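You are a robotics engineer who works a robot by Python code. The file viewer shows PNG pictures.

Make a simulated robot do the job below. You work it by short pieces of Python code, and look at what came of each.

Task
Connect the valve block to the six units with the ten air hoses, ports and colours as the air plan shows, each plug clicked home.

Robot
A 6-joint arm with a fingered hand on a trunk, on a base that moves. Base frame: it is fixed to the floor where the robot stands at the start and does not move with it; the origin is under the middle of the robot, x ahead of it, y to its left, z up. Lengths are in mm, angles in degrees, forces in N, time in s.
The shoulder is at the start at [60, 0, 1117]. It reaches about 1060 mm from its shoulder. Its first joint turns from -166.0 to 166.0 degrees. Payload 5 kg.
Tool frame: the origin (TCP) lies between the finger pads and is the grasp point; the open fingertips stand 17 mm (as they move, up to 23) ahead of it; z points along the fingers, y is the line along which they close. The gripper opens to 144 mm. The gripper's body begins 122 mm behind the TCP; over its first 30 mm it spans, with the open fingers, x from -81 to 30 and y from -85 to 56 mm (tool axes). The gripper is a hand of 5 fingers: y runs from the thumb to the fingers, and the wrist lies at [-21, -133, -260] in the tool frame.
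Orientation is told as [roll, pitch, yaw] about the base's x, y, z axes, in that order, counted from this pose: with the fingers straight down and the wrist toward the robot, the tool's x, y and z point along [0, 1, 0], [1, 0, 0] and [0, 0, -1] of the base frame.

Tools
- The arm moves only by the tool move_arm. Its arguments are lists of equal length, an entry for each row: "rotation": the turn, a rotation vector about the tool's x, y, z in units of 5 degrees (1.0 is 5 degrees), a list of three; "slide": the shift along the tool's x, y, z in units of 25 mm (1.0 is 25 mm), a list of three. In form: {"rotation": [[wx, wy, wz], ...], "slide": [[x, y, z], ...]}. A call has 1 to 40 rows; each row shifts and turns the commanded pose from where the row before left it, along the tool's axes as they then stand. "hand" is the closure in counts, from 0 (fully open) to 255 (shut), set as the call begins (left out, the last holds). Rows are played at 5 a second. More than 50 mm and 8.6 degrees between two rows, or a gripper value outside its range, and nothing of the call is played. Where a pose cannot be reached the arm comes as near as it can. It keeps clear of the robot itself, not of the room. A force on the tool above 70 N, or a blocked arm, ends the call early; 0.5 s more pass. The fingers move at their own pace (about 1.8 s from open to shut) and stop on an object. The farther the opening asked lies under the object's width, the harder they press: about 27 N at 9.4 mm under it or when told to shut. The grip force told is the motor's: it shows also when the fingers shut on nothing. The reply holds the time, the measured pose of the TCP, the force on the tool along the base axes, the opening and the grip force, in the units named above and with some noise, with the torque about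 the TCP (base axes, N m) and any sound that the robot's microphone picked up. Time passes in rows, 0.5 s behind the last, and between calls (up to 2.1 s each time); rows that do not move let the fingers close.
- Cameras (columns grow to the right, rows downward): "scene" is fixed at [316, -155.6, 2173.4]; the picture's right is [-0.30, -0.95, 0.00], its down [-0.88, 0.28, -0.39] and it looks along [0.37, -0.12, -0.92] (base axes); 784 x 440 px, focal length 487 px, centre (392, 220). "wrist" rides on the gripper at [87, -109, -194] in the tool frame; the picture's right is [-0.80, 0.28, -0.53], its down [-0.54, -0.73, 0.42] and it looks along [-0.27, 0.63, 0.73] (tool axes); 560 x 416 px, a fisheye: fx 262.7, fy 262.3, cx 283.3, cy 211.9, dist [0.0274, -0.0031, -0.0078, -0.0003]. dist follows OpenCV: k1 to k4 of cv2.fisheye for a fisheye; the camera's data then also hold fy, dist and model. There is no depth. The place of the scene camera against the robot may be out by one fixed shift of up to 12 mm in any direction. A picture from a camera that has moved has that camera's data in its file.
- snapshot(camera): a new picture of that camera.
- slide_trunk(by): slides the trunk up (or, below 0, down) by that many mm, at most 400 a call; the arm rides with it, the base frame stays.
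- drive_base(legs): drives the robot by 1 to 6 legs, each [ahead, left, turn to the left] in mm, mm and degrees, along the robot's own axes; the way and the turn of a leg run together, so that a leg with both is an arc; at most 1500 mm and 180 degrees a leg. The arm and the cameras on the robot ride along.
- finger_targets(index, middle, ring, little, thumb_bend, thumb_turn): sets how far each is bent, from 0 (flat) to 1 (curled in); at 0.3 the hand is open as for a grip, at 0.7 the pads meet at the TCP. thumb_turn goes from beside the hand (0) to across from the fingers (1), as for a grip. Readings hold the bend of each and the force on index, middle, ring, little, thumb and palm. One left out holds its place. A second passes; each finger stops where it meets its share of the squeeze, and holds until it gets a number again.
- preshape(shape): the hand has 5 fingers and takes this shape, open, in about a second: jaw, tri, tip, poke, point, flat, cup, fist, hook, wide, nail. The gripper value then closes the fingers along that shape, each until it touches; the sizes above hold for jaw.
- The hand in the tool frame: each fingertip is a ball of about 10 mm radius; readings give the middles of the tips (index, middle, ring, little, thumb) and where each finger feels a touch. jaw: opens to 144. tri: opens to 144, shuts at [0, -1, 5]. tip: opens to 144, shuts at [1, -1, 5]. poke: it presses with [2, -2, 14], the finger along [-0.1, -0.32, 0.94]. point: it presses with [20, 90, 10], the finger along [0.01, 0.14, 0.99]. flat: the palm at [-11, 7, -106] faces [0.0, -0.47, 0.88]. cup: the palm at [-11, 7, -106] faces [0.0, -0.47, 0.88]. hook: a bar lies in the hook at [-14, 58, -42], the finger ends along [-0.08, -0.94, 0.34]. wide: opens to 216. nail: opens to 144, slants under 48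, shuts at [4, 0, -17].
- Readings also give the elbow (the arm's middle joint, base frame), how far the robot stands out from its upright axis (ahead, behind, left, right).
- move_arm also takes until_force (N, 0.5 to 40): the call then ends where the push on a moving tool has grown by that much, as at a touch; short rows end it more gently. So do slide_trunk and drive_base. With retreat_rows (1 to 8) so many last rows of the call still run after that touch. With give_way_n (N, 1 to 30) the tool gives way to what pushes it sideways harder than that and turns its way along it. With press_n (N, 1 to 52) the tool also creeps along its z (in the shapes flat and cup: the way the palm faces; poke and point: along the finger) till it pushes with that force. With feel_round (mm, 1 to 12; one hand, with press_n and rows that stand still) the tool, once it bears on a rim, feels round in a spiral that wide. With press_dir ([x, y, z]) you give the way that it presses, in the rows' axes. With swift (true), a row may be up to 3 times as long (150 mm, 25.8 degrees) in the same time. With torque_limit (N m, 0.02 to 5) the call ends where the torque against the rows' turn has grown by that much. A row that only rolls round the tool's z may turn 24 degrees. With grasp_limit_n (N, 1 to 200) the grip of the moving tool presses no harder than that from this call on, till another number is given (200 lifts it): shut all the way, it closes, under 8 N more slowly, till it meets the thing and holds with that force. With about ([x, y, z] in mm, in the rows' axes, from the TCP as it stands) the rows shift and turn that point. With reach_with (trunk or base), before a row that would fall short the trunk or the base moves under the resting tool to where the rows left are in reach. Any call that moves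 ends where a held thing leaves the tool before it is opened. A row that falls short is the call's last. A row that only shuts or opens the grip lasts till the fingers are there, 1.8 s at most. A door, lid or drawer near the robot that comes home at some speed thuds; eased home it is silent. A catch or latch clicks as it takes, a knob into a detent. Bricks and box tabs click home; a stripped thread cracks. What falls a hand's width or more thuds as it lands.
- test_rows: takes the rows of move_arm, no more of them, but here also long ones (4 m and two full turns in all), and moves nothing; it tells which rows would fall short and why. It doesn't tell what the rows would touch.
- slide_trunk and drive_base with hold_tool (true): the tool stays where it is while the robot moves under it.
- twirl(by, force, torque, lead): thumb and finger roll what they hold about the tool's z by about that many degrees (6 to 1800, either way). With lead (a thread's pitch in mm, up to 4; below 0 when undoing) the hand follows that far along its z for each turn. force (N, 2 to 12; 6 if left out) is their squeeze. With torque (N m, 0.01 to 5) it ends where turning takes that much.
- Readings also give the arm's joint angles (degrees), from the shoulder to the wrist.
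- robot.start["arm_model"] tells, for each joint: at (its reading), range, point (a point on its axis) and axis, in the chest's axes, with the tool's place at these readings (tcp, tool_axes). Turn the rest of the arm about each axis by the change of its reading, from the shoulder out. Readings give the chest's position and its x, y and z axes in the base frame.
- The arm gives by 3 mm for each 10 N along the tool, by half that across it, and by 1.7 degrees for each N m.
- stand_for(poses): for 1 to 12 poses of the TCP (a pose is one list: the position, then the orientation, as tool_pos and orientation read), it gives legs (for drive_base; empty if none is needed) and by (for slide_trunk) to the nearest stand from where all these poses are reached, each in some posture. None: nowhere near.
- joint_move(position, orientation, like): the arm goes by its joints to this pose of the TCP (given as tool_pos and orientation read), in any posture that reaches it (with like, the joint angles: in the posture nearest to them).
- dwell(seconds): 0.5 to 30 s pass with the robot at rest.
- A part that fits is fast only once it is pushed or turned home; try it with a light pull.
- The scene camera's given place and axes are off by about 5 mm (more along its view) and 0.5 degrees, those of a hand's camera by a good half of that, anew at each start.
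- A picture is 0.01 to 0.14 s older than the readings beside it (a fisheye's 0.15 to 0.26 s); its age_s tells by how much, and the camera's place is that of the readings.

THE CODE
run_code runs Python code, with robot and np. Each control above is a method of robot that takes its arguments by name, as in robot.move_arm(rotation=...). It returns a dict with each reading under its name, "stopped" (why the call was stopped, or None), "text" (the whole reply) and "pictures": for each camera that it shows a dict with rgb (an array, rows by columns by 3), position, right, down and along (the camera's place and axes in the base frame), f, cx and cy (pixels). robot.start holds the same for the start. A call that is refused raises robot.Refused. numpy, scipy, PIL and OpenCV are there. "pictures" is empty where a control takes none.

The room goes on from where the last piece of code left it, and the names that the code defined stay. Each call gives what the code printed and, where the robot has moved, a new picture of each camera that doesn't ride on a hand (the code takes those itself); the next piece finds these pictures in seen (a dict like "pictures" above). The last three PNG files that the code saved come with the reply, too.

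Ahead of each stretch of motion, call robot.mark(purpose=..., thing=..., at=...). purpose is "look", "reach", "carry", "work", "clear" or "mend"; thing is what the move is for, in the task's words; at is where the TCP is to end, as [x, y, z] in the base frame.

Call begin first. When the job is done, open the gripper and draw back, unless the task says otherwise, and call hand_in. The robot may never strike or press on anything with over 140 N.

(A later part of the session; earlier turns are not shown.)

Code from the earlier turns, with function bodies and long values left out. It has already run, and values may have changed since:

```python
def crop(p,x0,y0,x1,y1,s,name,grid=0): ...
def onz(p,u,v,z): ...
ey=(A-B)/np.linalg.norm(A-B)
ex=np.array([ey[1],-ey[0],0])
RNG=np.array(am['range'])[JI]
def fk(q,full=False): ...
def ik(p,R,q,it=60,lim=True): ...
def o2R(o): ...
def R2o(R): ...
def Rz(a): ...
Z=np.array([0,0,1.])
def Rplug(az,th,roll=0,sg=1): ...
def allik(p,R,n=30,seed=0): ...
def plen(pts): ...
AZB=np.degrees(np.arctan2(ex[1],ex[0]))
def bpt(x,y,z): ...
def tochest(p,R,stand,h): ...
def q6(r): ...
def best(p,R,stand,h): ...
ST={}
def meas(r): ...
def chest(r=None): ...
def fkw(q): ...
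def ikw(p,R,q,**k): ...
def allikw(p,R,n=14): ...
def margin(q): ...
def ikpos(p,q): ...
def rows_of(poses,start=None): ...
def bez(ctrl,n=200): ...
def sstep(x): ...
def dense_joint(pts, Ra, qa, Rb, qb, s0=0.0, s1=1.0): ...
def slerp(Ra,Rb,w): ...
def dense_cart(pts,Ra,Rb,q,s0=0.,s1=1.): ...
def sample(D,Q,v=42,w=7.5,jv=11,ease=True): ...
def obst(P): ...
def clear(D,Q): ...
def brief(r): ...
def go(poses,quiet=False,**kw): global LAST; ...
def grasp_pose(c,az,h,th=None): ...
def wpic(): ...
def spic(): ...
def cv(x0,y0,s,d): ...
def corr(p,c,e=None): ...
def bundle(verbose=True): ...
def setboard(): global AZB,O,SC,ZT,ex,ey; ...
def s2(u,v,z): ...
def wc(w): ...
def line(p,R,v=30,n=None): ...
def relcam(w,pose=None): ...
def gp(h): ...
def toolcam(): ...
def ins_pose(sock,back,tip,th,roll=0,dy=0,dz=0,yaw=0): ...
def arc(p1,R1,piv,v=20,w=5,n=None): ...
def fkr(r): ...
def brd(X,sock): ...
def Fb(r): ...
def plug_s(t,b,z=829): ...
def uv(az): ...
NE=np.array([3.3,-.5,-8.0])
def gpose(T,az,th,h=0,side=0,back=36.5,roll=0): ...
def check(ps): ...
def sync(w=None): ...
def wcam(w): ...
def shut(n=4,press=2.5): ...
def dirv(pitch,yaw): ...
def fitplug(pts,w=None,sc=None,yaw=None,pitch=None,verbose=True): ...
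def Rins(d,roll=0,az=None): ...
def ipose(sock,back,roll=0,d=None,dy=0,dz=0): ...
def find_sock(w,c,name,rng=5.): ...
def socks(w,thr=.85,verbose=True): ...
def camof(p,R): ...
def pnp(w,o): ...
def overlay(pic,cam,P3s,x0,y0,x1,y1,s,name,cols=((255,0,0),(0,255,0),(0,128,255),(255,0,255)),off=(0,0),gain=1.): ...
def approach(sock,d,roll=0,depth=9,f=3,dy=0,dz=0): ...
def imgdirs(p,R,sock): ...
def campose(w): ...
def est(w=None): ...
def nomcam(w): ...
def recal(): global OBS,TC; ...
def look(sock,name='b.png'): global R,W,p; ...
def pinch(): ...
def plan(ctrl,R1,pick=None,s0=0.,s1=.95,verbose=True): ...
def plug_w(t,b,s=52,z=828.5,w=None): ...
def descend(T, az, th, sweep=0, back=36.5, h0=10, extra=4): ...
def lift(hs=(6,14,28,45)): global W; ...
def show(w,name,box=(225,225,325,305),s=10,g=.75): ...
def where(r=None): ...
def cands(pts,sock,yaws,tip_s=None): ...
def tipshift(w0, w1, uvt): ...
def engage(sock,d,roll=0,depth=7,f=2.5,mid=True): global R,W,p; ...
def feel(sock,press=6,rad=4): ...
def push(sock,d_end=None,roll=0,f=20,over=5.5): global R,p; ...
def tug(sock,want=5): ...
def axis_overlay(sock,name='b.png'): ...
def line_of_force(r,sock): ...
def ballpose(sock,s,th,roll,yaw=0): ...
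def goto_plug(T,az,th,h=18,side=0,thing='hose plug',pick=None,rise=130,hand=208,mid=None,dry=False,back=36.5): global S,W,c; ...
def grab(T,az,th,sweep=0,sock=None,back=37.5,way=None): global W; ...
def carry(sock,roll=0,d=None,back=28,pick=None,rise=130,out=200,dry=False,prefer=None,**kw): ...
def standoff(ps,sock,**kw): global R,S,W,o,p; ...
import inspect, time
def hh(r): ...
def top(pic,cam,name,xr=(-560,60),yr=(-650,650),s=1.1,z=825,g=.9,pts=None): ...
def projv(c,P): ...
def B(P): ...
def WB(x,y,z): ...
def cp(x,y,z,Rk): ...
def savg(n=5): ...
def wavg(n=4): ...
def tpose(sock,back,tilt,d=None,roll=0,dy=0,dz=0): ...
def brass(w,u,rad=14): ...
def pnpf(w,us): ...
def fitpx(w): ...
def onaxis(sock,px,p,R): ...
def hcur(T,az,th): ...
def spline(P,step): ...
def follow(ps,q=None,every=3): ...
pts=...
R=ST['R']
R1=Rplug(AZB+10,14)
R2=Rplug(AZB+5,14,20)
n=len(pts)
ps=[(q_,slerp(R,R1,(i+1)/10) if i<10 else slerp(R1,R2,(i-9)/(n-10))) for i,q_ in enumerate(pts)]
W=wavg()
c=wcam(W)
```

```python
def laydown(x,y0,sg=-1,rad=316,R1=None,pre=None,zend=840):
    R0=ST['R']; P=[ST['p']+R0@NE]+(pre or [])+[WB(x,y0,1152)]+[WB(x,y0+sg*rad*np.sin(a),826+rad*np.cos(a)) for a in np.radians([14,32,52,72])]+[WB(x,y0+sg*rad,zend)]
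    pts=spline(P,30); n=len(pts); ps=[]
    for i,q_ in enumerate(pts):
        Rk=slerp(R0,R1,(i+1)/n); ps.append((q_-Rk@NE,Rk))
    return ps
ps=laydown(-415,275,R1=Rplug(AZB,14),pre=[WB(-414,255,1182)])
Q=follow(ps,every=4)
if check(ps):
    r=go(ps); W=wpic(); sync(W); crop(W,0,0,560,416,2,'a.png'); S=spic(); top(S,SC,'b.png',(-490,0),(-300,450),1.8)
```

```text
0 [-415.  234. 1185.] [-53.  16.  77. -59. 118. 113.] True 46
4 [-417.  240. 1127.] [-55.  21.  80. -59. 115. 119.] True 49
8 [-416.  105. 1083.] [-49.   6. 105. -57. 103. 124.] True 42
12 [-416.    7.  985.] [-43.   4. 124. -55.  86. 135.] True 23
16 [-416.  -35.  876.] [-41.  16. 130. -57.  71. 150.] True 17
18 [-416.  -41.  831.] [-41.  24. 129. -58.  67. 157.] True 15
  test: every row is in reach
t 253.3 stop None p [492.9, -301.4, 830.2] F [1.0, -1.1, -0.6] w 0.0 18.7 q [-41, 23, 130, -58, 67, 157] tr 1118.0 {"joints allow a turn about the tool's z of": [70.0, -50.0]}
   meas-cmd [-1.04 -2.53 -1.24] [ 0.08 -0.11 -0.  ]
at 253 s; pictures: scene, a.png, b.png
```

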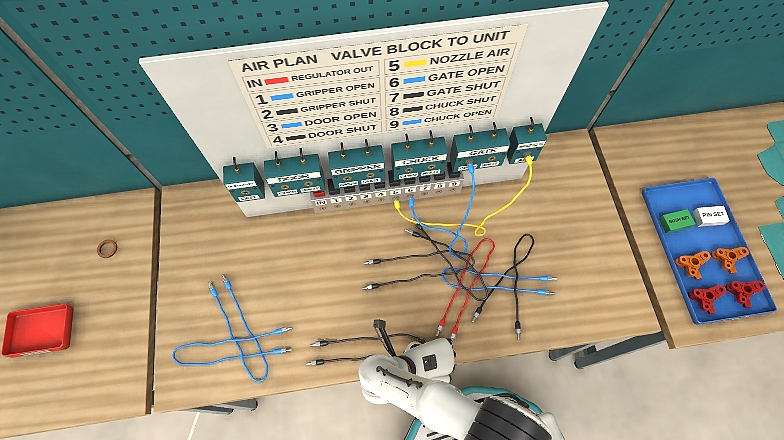

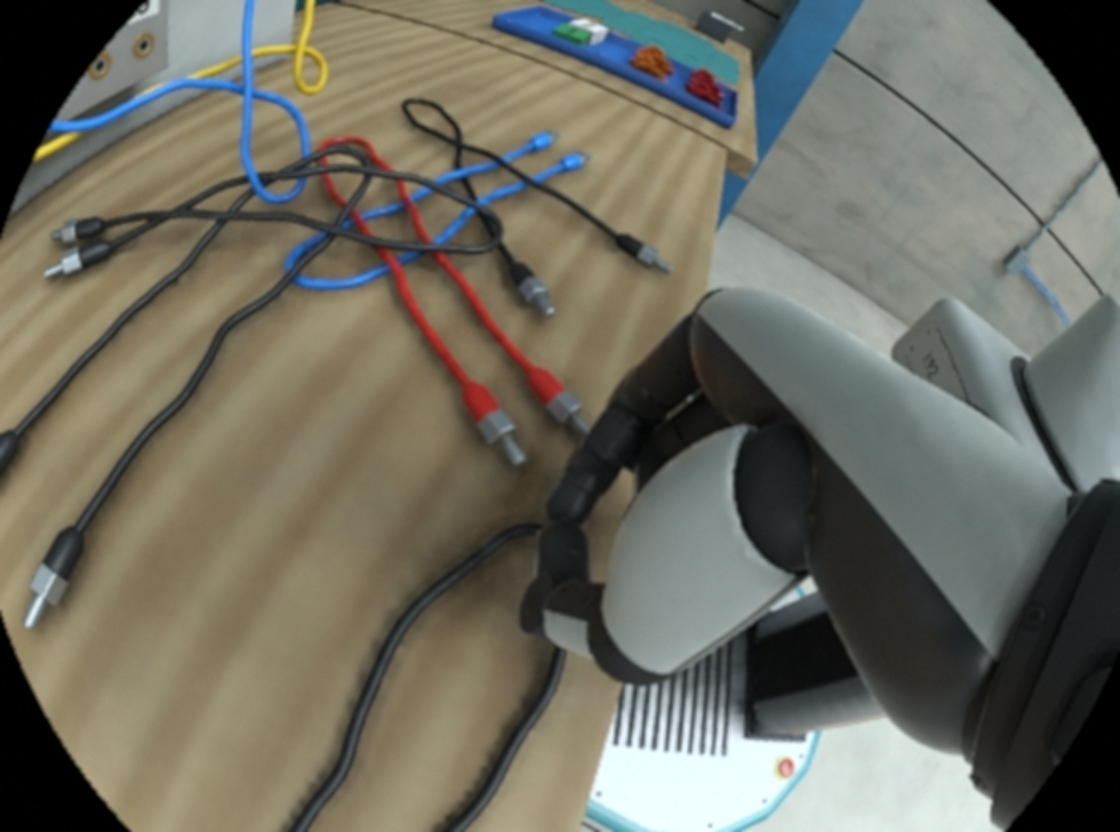

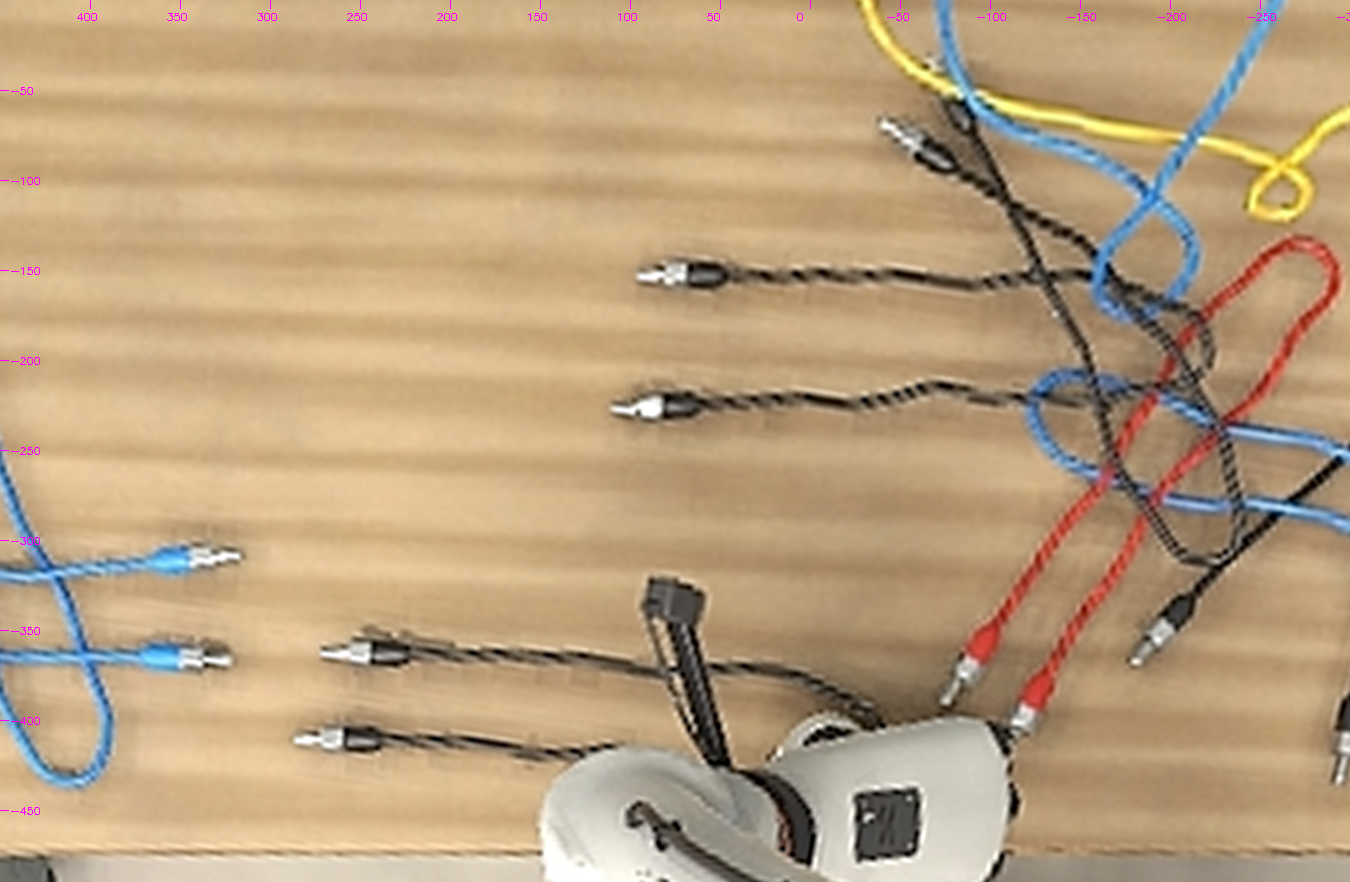

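```python
W=wavg(); S=savg(); c=wcam(W)
show(W,'a.png',(130,55,300,175),8)
top(S,SC,'b.png',(-380,-200),(-300,-100),6,z=830); top(W,c,'c.png',(-380,-200),(-300,-100),6,z=830); print(B(c['position']))
```

```text
[-381.49   65.03 1039.6 ]
at 253 s; pictures: a.png, b.png, c.png
```

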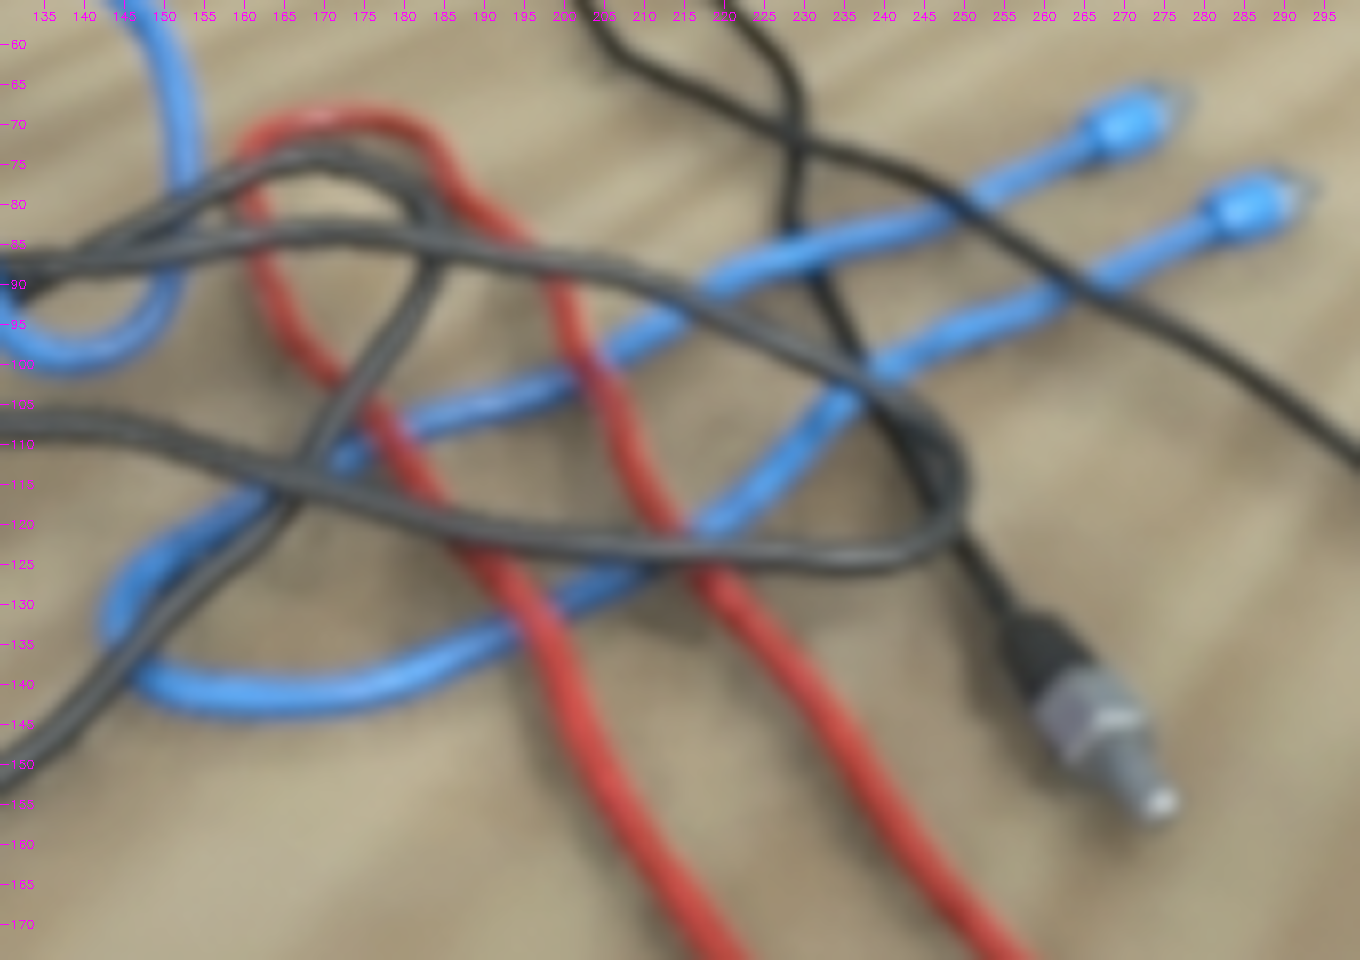

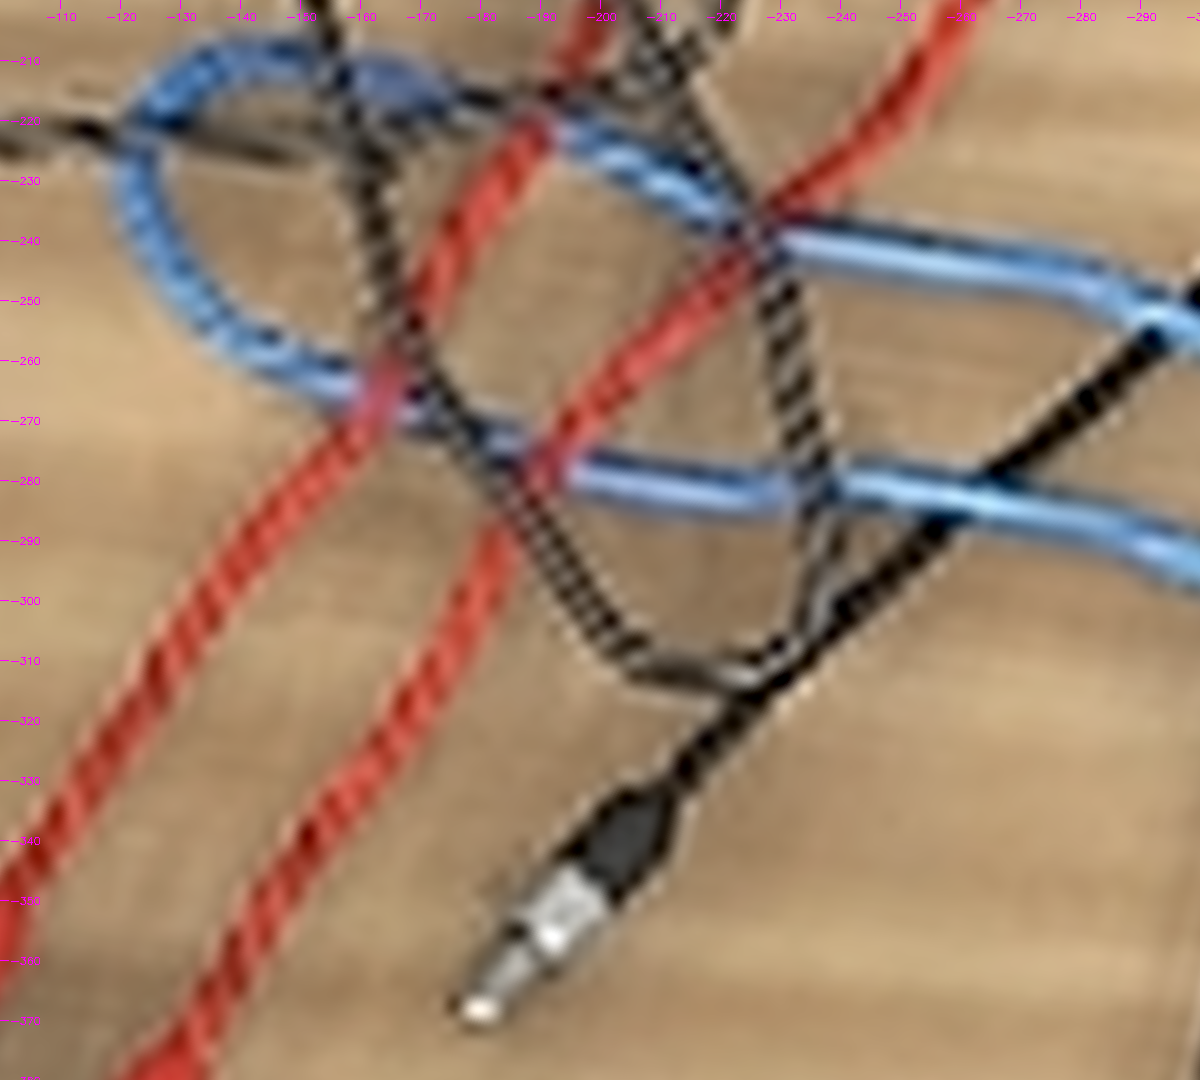

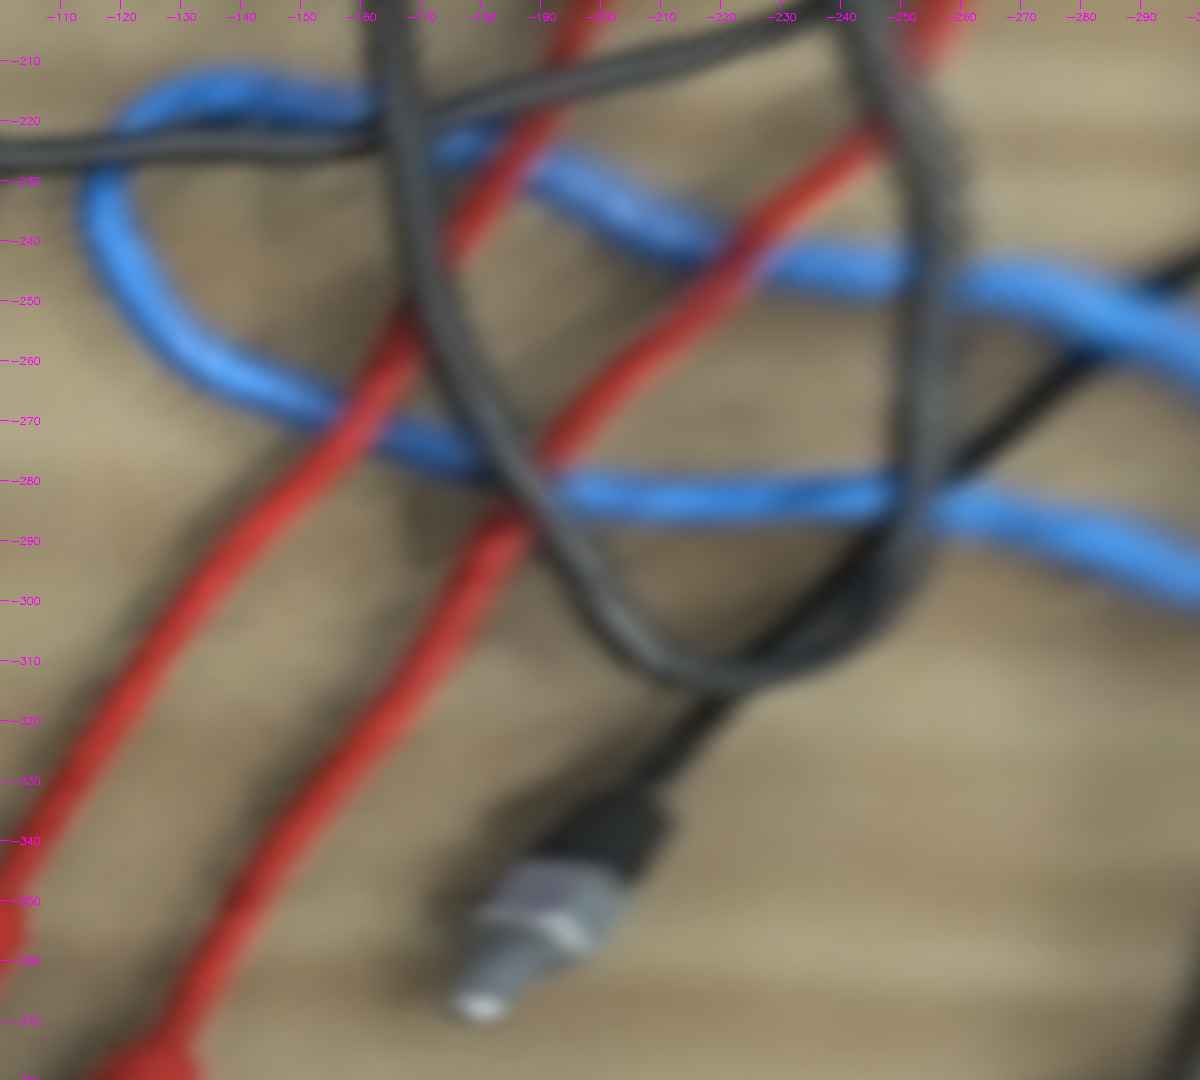

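```python
def hop(p1,R1,thing,hand,rise=60,down=50,pick=None,at=None,mid=None,wait=2):
    global W,S,c
    p0=ST['p']; pl=plan([p0+Z*rise]+(mid or [])+[p1+Z*(down+30),p1+Z*down*.5,p1],R1,s0=.05,s1=.88,pick=pick)
    for o_ in pl:
        if check(o_[1]):
            robot.mark(purpose='reach',thing=thing,at=(p1 if at is None else at).round().tolist())
            r=go([(ST['p'],ST['R'])]*wait+o_[1]+[o_[1][-1]],hand=hand,grasp_limit_n=200)
            W=wpic(); sync(W); c=wcam(W); S=spic(); return
    print('NOT MOVED')
T=WB(-275,-232,844.5); az=AZB+6
p1,R1=gpose(T,az,12,h=32,back=0)
hop(p1,R1,'second black hose, near its bend',210,rise=70,pick=lambda q:q[4]>0,at=T)
w=dict(W); overlay(w,c,[[WB(-300,-233,838),WB(-275,-232,844.5),WB(-243,-224,852)]],200,200,340,320,8,'b.png'); crop(W,0,0,560,416,2,'a.png'); top(S,SC,'c.png',(-490,0),(-300,450),1.8)
```

```text
end [ -6.  22. 128. -76.  52. 140.] rows 9 clear (31, 0, 9) margin 13 turn 16 of 6 max tilt 18
  test: every row is in reach
t 257.2 stop None p [601.7, -506.7, 847.4] F [0.0, 0.0, 0.1] w 26.0 0.1 q [-7, 21, 128, -76, 52, 140] tr 1116.6 {"joints allow a turn about the tool's z of": [140.0, -60.0]}
   meas-cmd [-1.86  2.07  0.56] [ 0.1 -0.   0.2]
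at 257 s; pictures: scene, b.png, a.png, c.png
```

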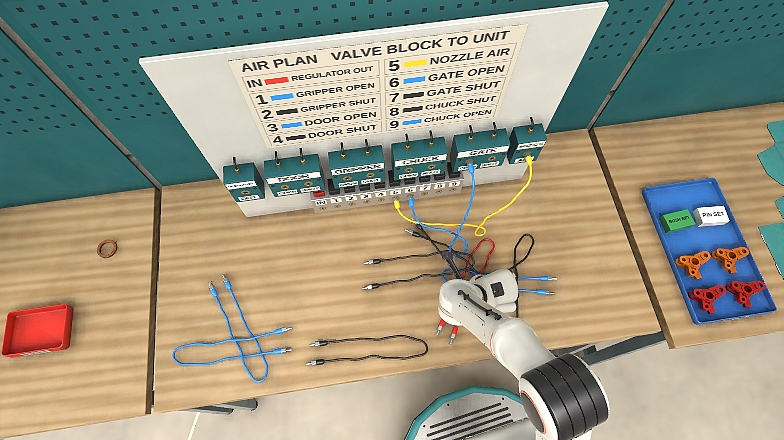

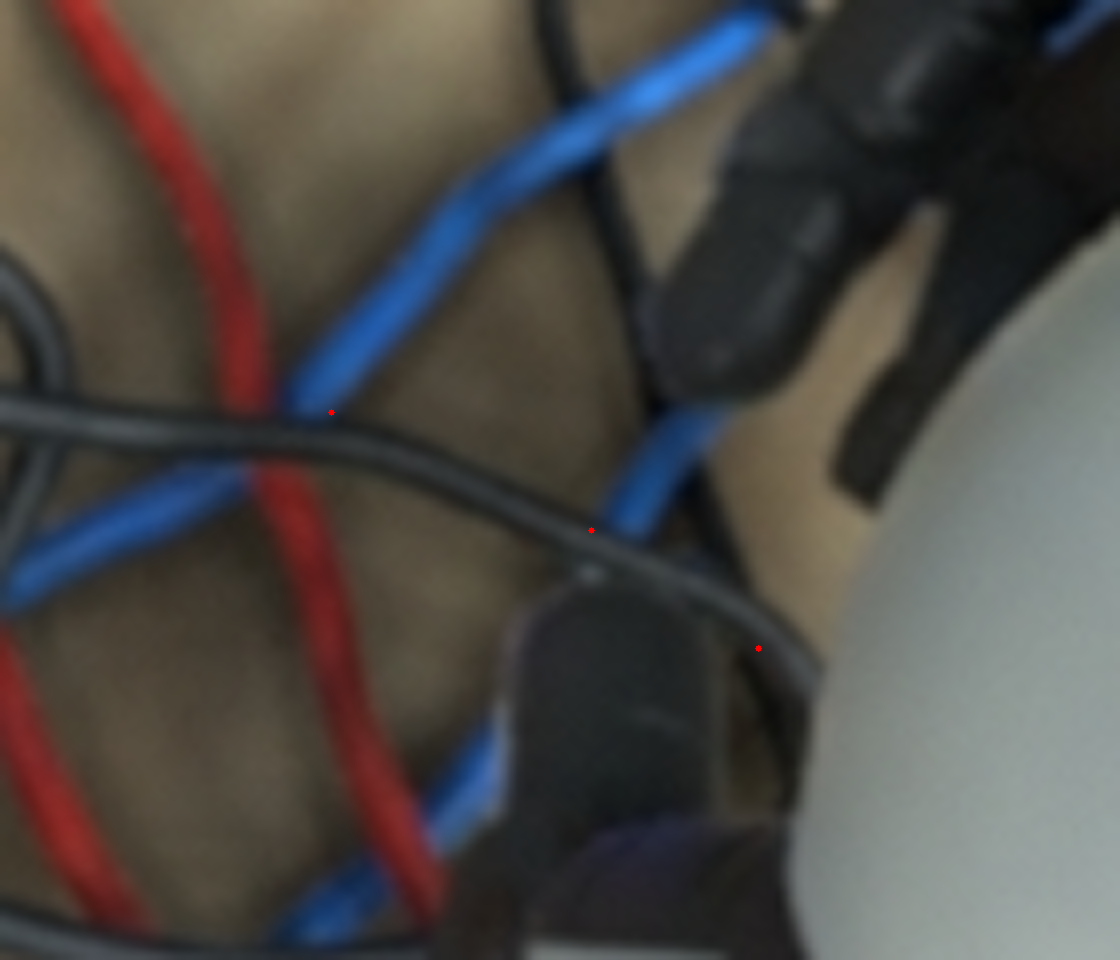

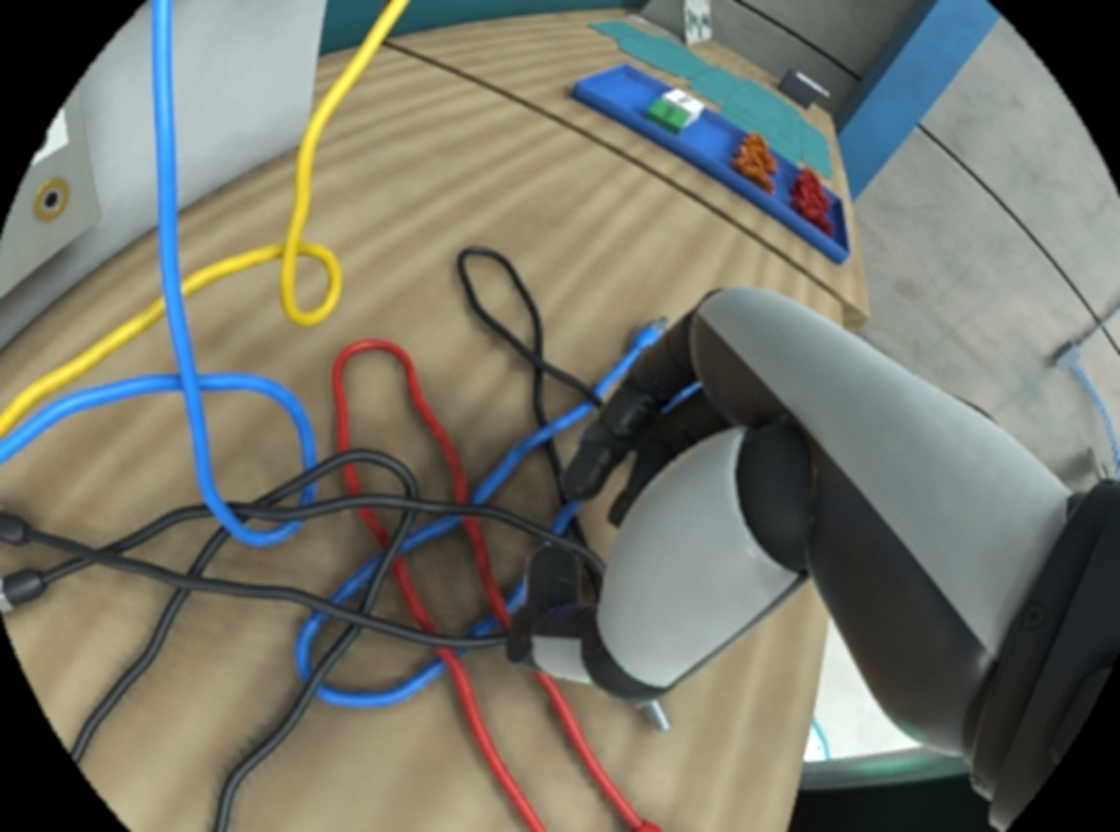

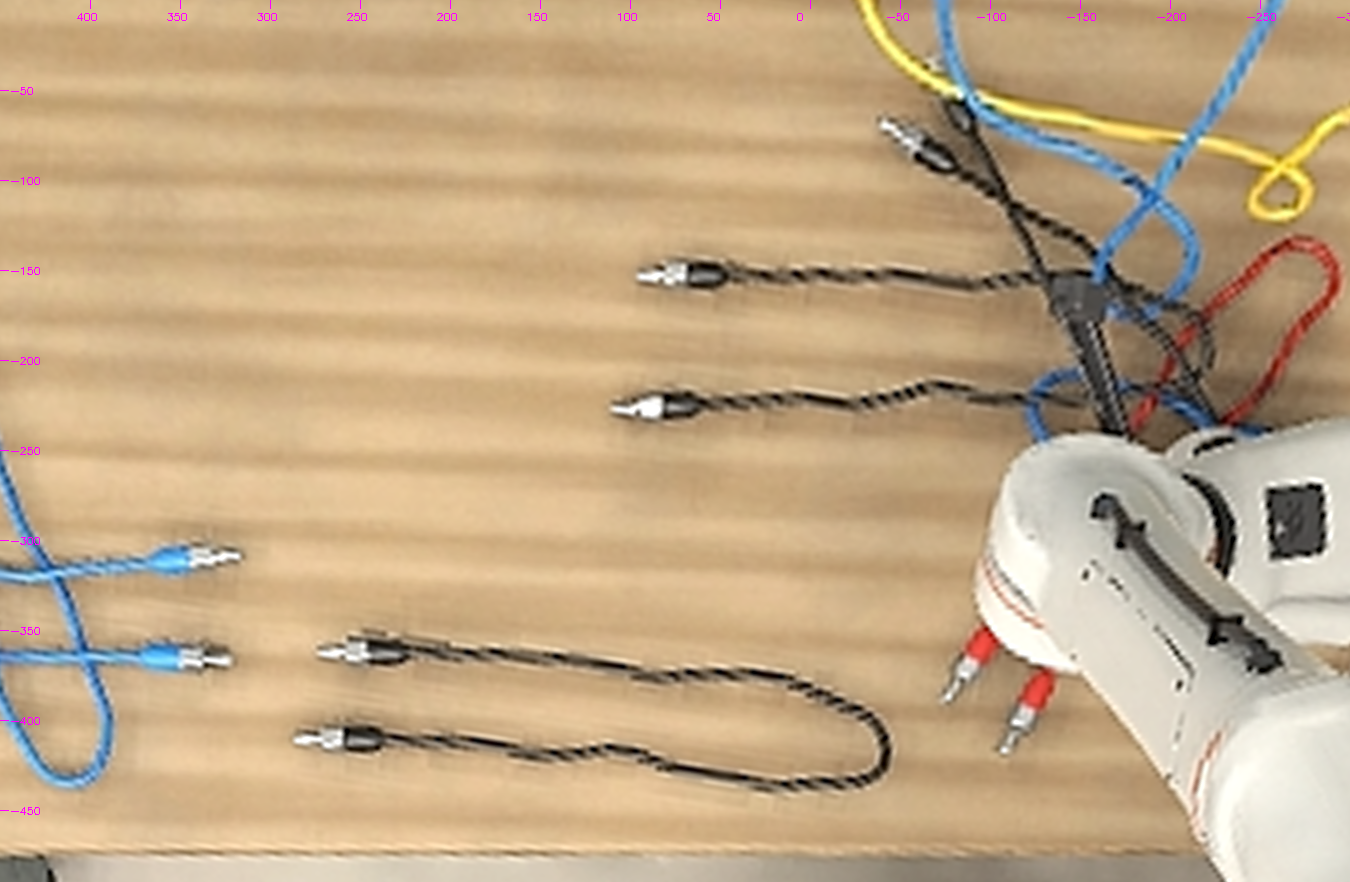

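```python
p1,R1=gpose(WB(-275,-231.3,844),az,12,h=17,back=0)
r=go(line(p1,R1,8),quiet=True)
r=go([(p1,R1)]*2,hand=255,grasp_limit_n=200); print(np.array(r['fingertips'])[[0,4]].tolist(),r['finger forces'])
robot.mark(purpose='work',thing='second black hose, draw it out of the pile',at=WB(-440,-300,925).round().tolist())
r=go([(p1+(-ex*.88-ey*.42)*s+Z*s*.3,R1) for s in (8,24,45,62)]); print(np.array(r['fingertips'])[[0,4]].tolist(),r['finger forces'])
W=wpic(); sync(W); crop(W,0,0,560,416,2,'a.png')
```

```text
t 259.8 stop None p [605.2, -507.4, 832.2] F [-1.3, 0.0, 0.6] w 0.0 26.8 q [-6, 24, 128, -77, 51, 143] tr 1116.6 {'mean force': [-0.1, 0.12, 0.15], "joints allow a turn about the tool's z of": [130.0, -60.0]}
   meas-cmd [1.54 0.68 0.36] [-0.1  0.  -0.3]
[[5.2, 6.2, -16.9], [4.3, -13.4, -18.3]] [0.0, 0.1, 0.0, 0.0, 0.0, 0.0]
t 261.4 stop None p [545.9, -524.4, 850.5] F [1.5, 0.2, 0.5] w 0.0 27.0 q [-5, 15, 138, -79, 49, 145] tr 1116.6 {"joints allow a turn about the tool's z of": [140.0, -20.0]}
   meas-cmd [0.08 1.28 0.06] [ 0.1 -0.1 -0.2]
[[5.2, 6.2, -16.9], [4.4, -11.8, -18.4]] [0.0, 0.1, 0.0, 0.0, 0.0, 0.1]
at 261 s; pictures: scene, a.png
```

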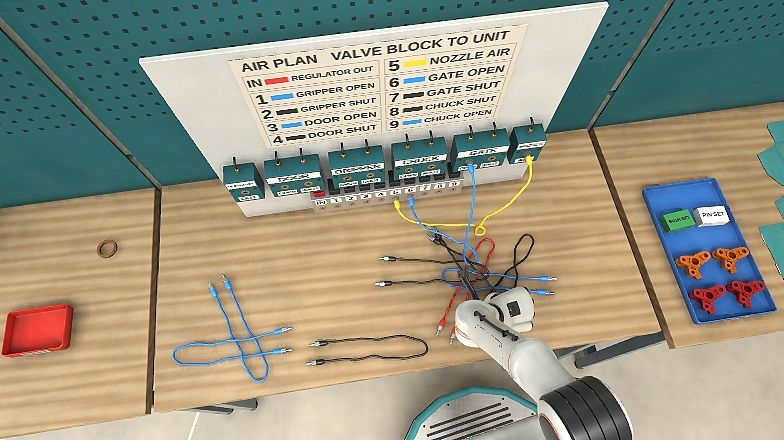

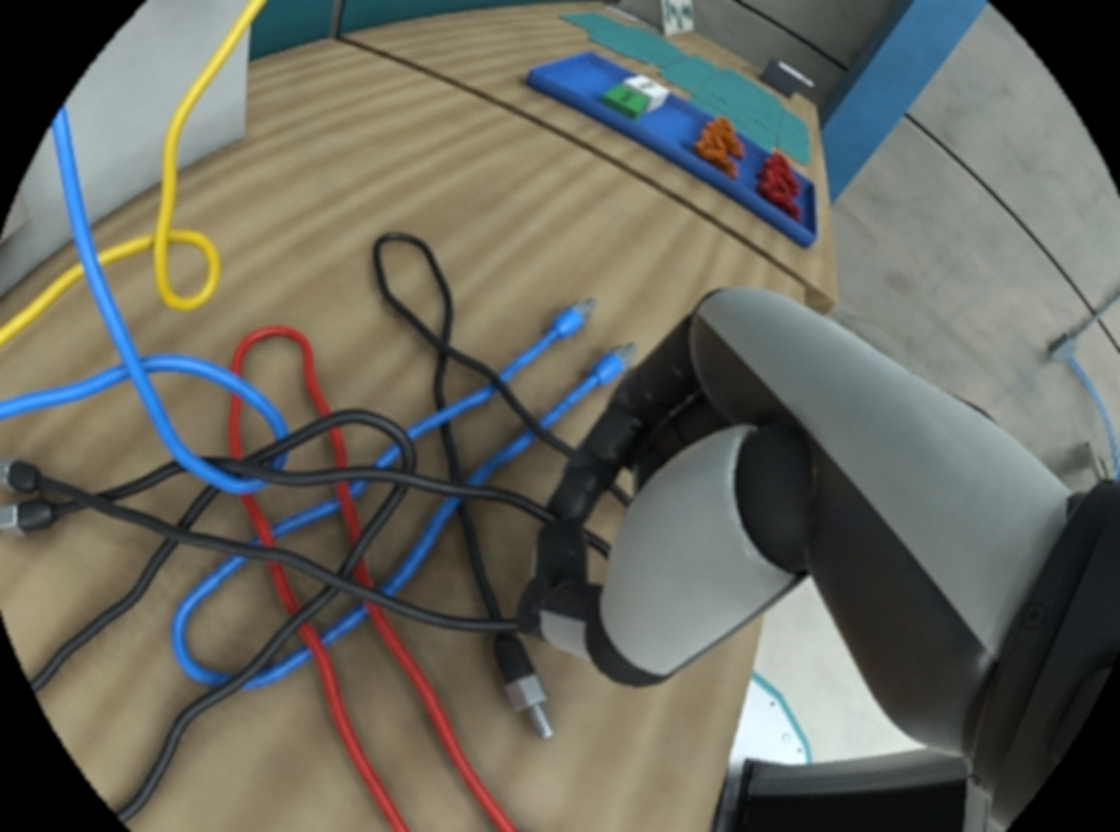

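```python
pts=spline([ST['p'],WB(-372,-238,872),WB(-400,-155,905),WB(-405,-30,965),WB(-385,85,1040)],24)
R=ST['R']; R1=Rplug(AZB,4); n=len(pts)
ps=[(q_,slerp(R,R1,min(1,(i+1)/5))) for i,q_ in enumerate(pts)]
Q=follow(ps,every=3)
if min(margin(q) for q in Q)>2 and check(ps):
    r=go(ps); W=wpic(); sync(W); crop(W,0,0,560,416,2,'a.png'); S=spic(); top(S,SC,'c.png',(-490,0),(-450,350),1.8)
```

```text
0 [-346. -252.  858.] [ -6.  13. 139. -75.  52. 141.] True 8
3 [-387. -217.  883.] [-13.   8. 138. -64.  63. 131.] True 9
6 [-401. -143.  910.] [-24.   8. 133. -58.  75. 127.] True 14
9 [-406.  -68.  944.] [-33.  10. 124. -56.  86. 124.] True 23
12 [-402.   -1.  983.] [-39.  13. 114. -57.  98. 120.] True 33
15 [-391.   56. 1020.] [-42.  17. 102. -60. 109. 114.] True 45
17 [-385.   85. 1040.] [-44.  20.  95. -63. 115. 110.] True 49
  test: every row is in reach
t 266.3 stop None p [543.8, -178.1, 1037.4] F [0.4, -0.1, 0.1] w 0.0 26.9 q [-44, 20, 95, -62, 114, 110] tr 1117.1 {"joints allow a turn about the tool's z of": [90.0, -110.0]}
   meas-cmd [ 0.04  0.37 -2.6 ] [-0.07  0.21  0.2 ]
at 267 s; pictures: scene, a.png, c.png
```

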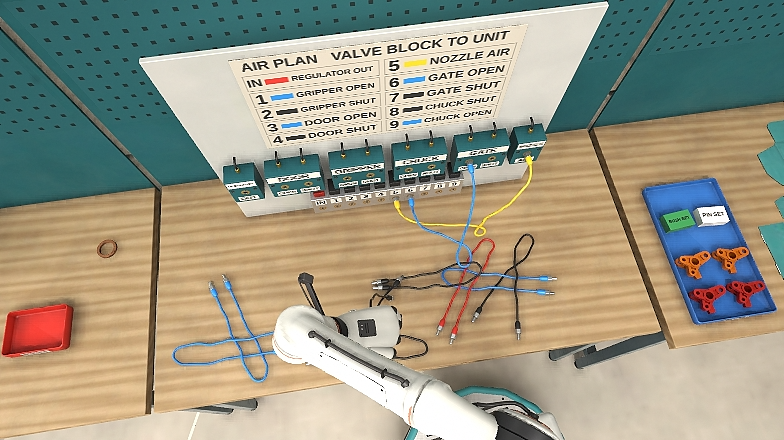

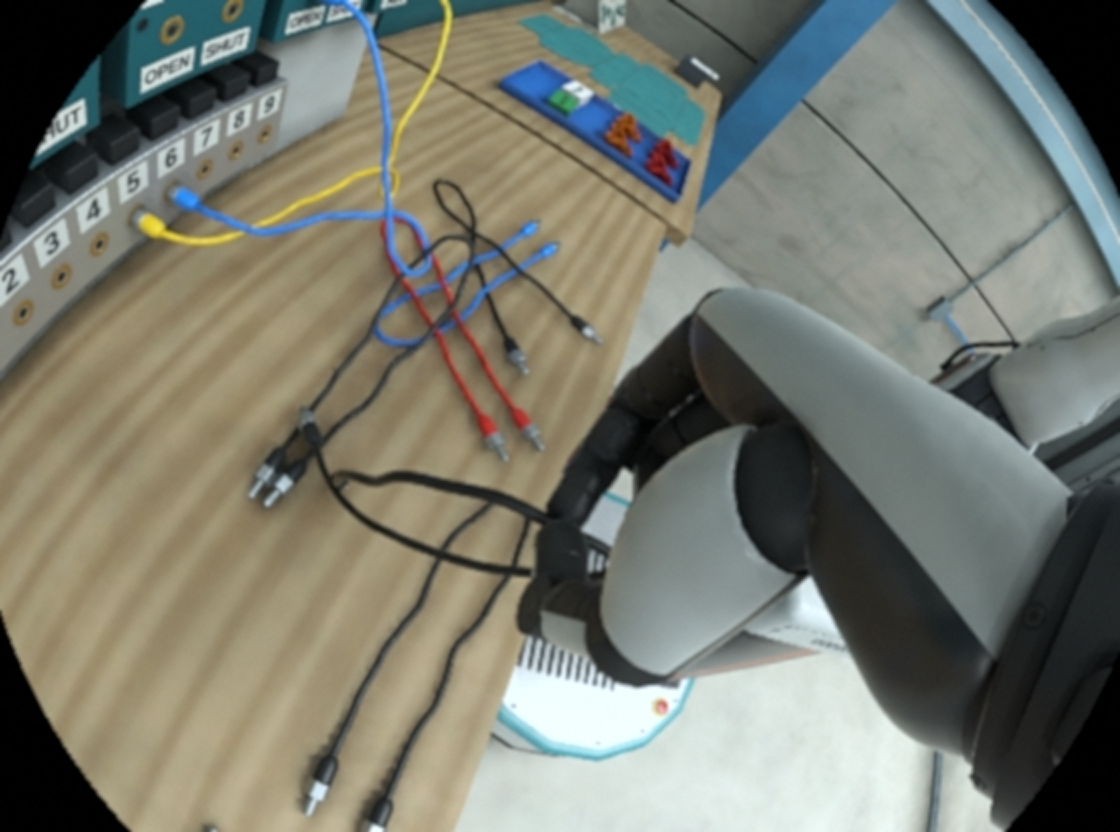

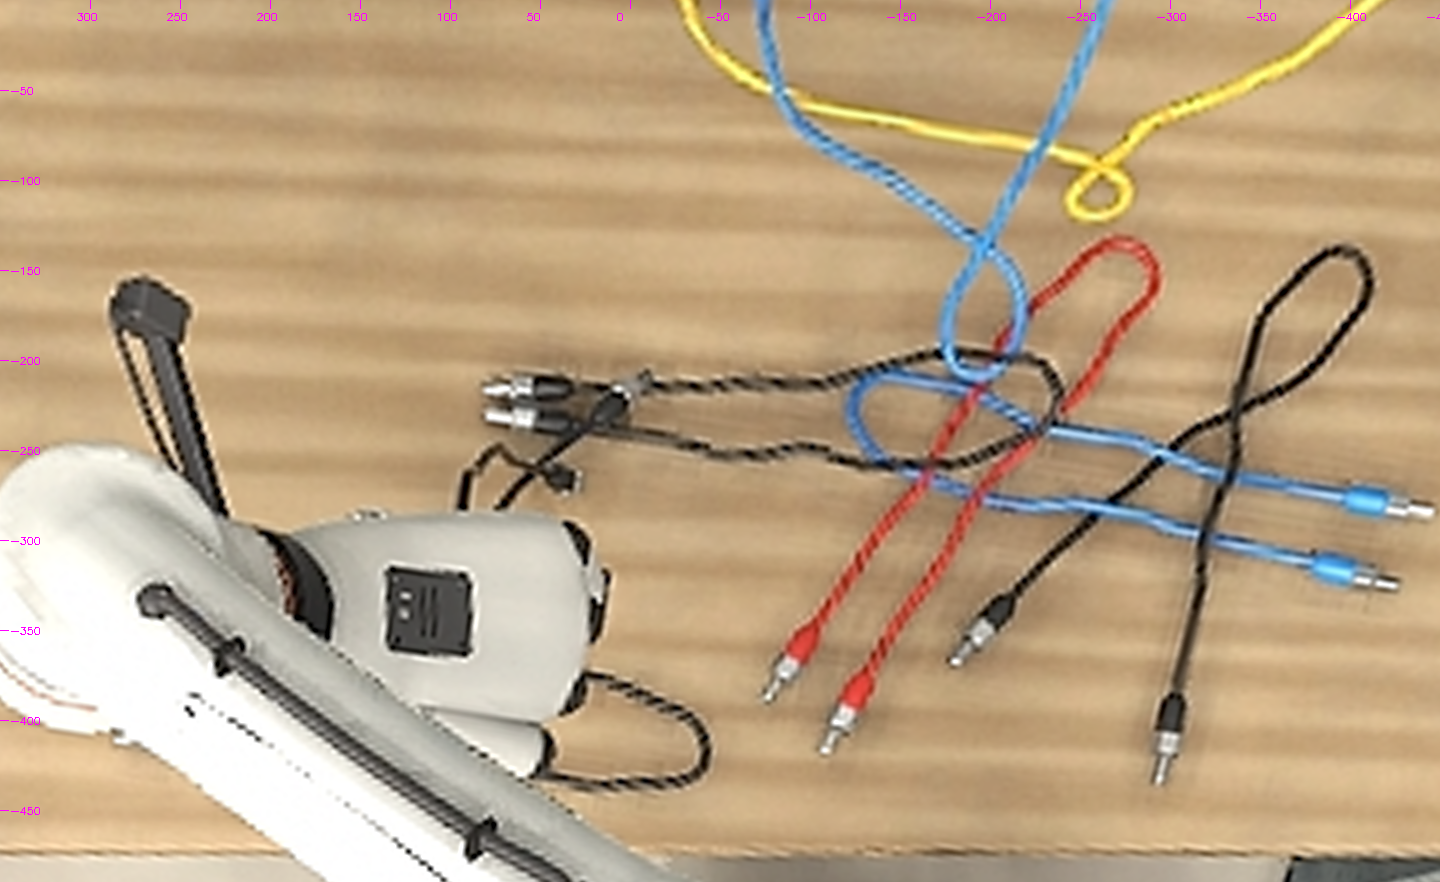

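```python
pts=spline([ST['p'],WB(-335,120,1130),WB(-300,190,1205),WB(-292,260,1235)],30)
R=ST['R']; R1=Rplug(AZB,10,18); n=len(pts)
ps=[(q_,slerp(R,R1,(i+1)/n)) for i,q_ in enumerate(pts)]
Q=follow(ps,every=3)
if min(margin(q) for q in Q)>2 and check(ps):
    robot.mark(purpose='carry',thing='second black hose, to a free place on the bench',at=WB(-330,-70,830).round().tolist())
    r=go(ps+[ps[-1]]); W=wpic(); sync(W); crop(W,0,0,560,416,2,'a.png'); show(W,'b.png',(190,200,330,320),8)
```

```text
0 [-374.   91. 1056.] [-43.  19.  93. -63. 115. 108.] True 49
3 [-334.  121. 1132.] [-41.  21.  79. -67. 124.  98.] True 40
6 [-301.  187. 1203.] [-41.  31.  53. -77. 141.  83.] True 23
9 [-292.  260. 1235.] [ -44.   48.   20. -118.  186.   41.] False -22
at 267 s; pictures: none, as the robot has not moved
```

```python
pts=spline([ST['p'],WB(-340,120,1120),WB(-305,190,1185),WB(-296,255,1205)],30)
R=ST['R']; R1=Rplug(AZB+22,18,24); n=len(pts)
ps=[(q_,slerp(R,R1,(i+1)/n)) for i,q_ in enumerate(pts)]
Q=follow(ps,every=3)
if min(margin(q) for q in Q)>2 and check(ps):
    robot.mark(purpose='carry',thing='second black hose, to a free place on the bench',at=WB(-330,-70,830).round().tolist())
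    r=go(ps+[ps[-1]]); W=wpic(); sync(W); crop(W,0,0,560,416,2,'a.png'); show(W,'b.png',(190,200,330,320),8)
```

```text
0 [-375.   92. 1055.] [-43.  18.  95. -62. 113. 109.] True 51
3 [-338.  122. 1123.] [-41.  15.  87. -61. 111. 101.] True 53
6 [-306.  186. 1183.] [-41.  19.  74. -58. 111.  95.] True 53
9 [-296.  255. 1205.] [-43.  22.  67. -52. 103.  97.] True 61
  test: every row is in reach
t 269.4 stop None p [658.7, -23.7, 1206.1] F [0.0, 0.2, -0.3] w 0.0 27.1 q [-43, 22, 66, -52, 104, 97] tr 1117.1 {"joints allow a turn about the tool's z of": [50.0, -90.0]}
   meas-cmd [ 1.53 -0.02  1.1 ] [ 0.02 -0.09 -0.14]
at 270 s; pictures: scene, a.png, b.png
```

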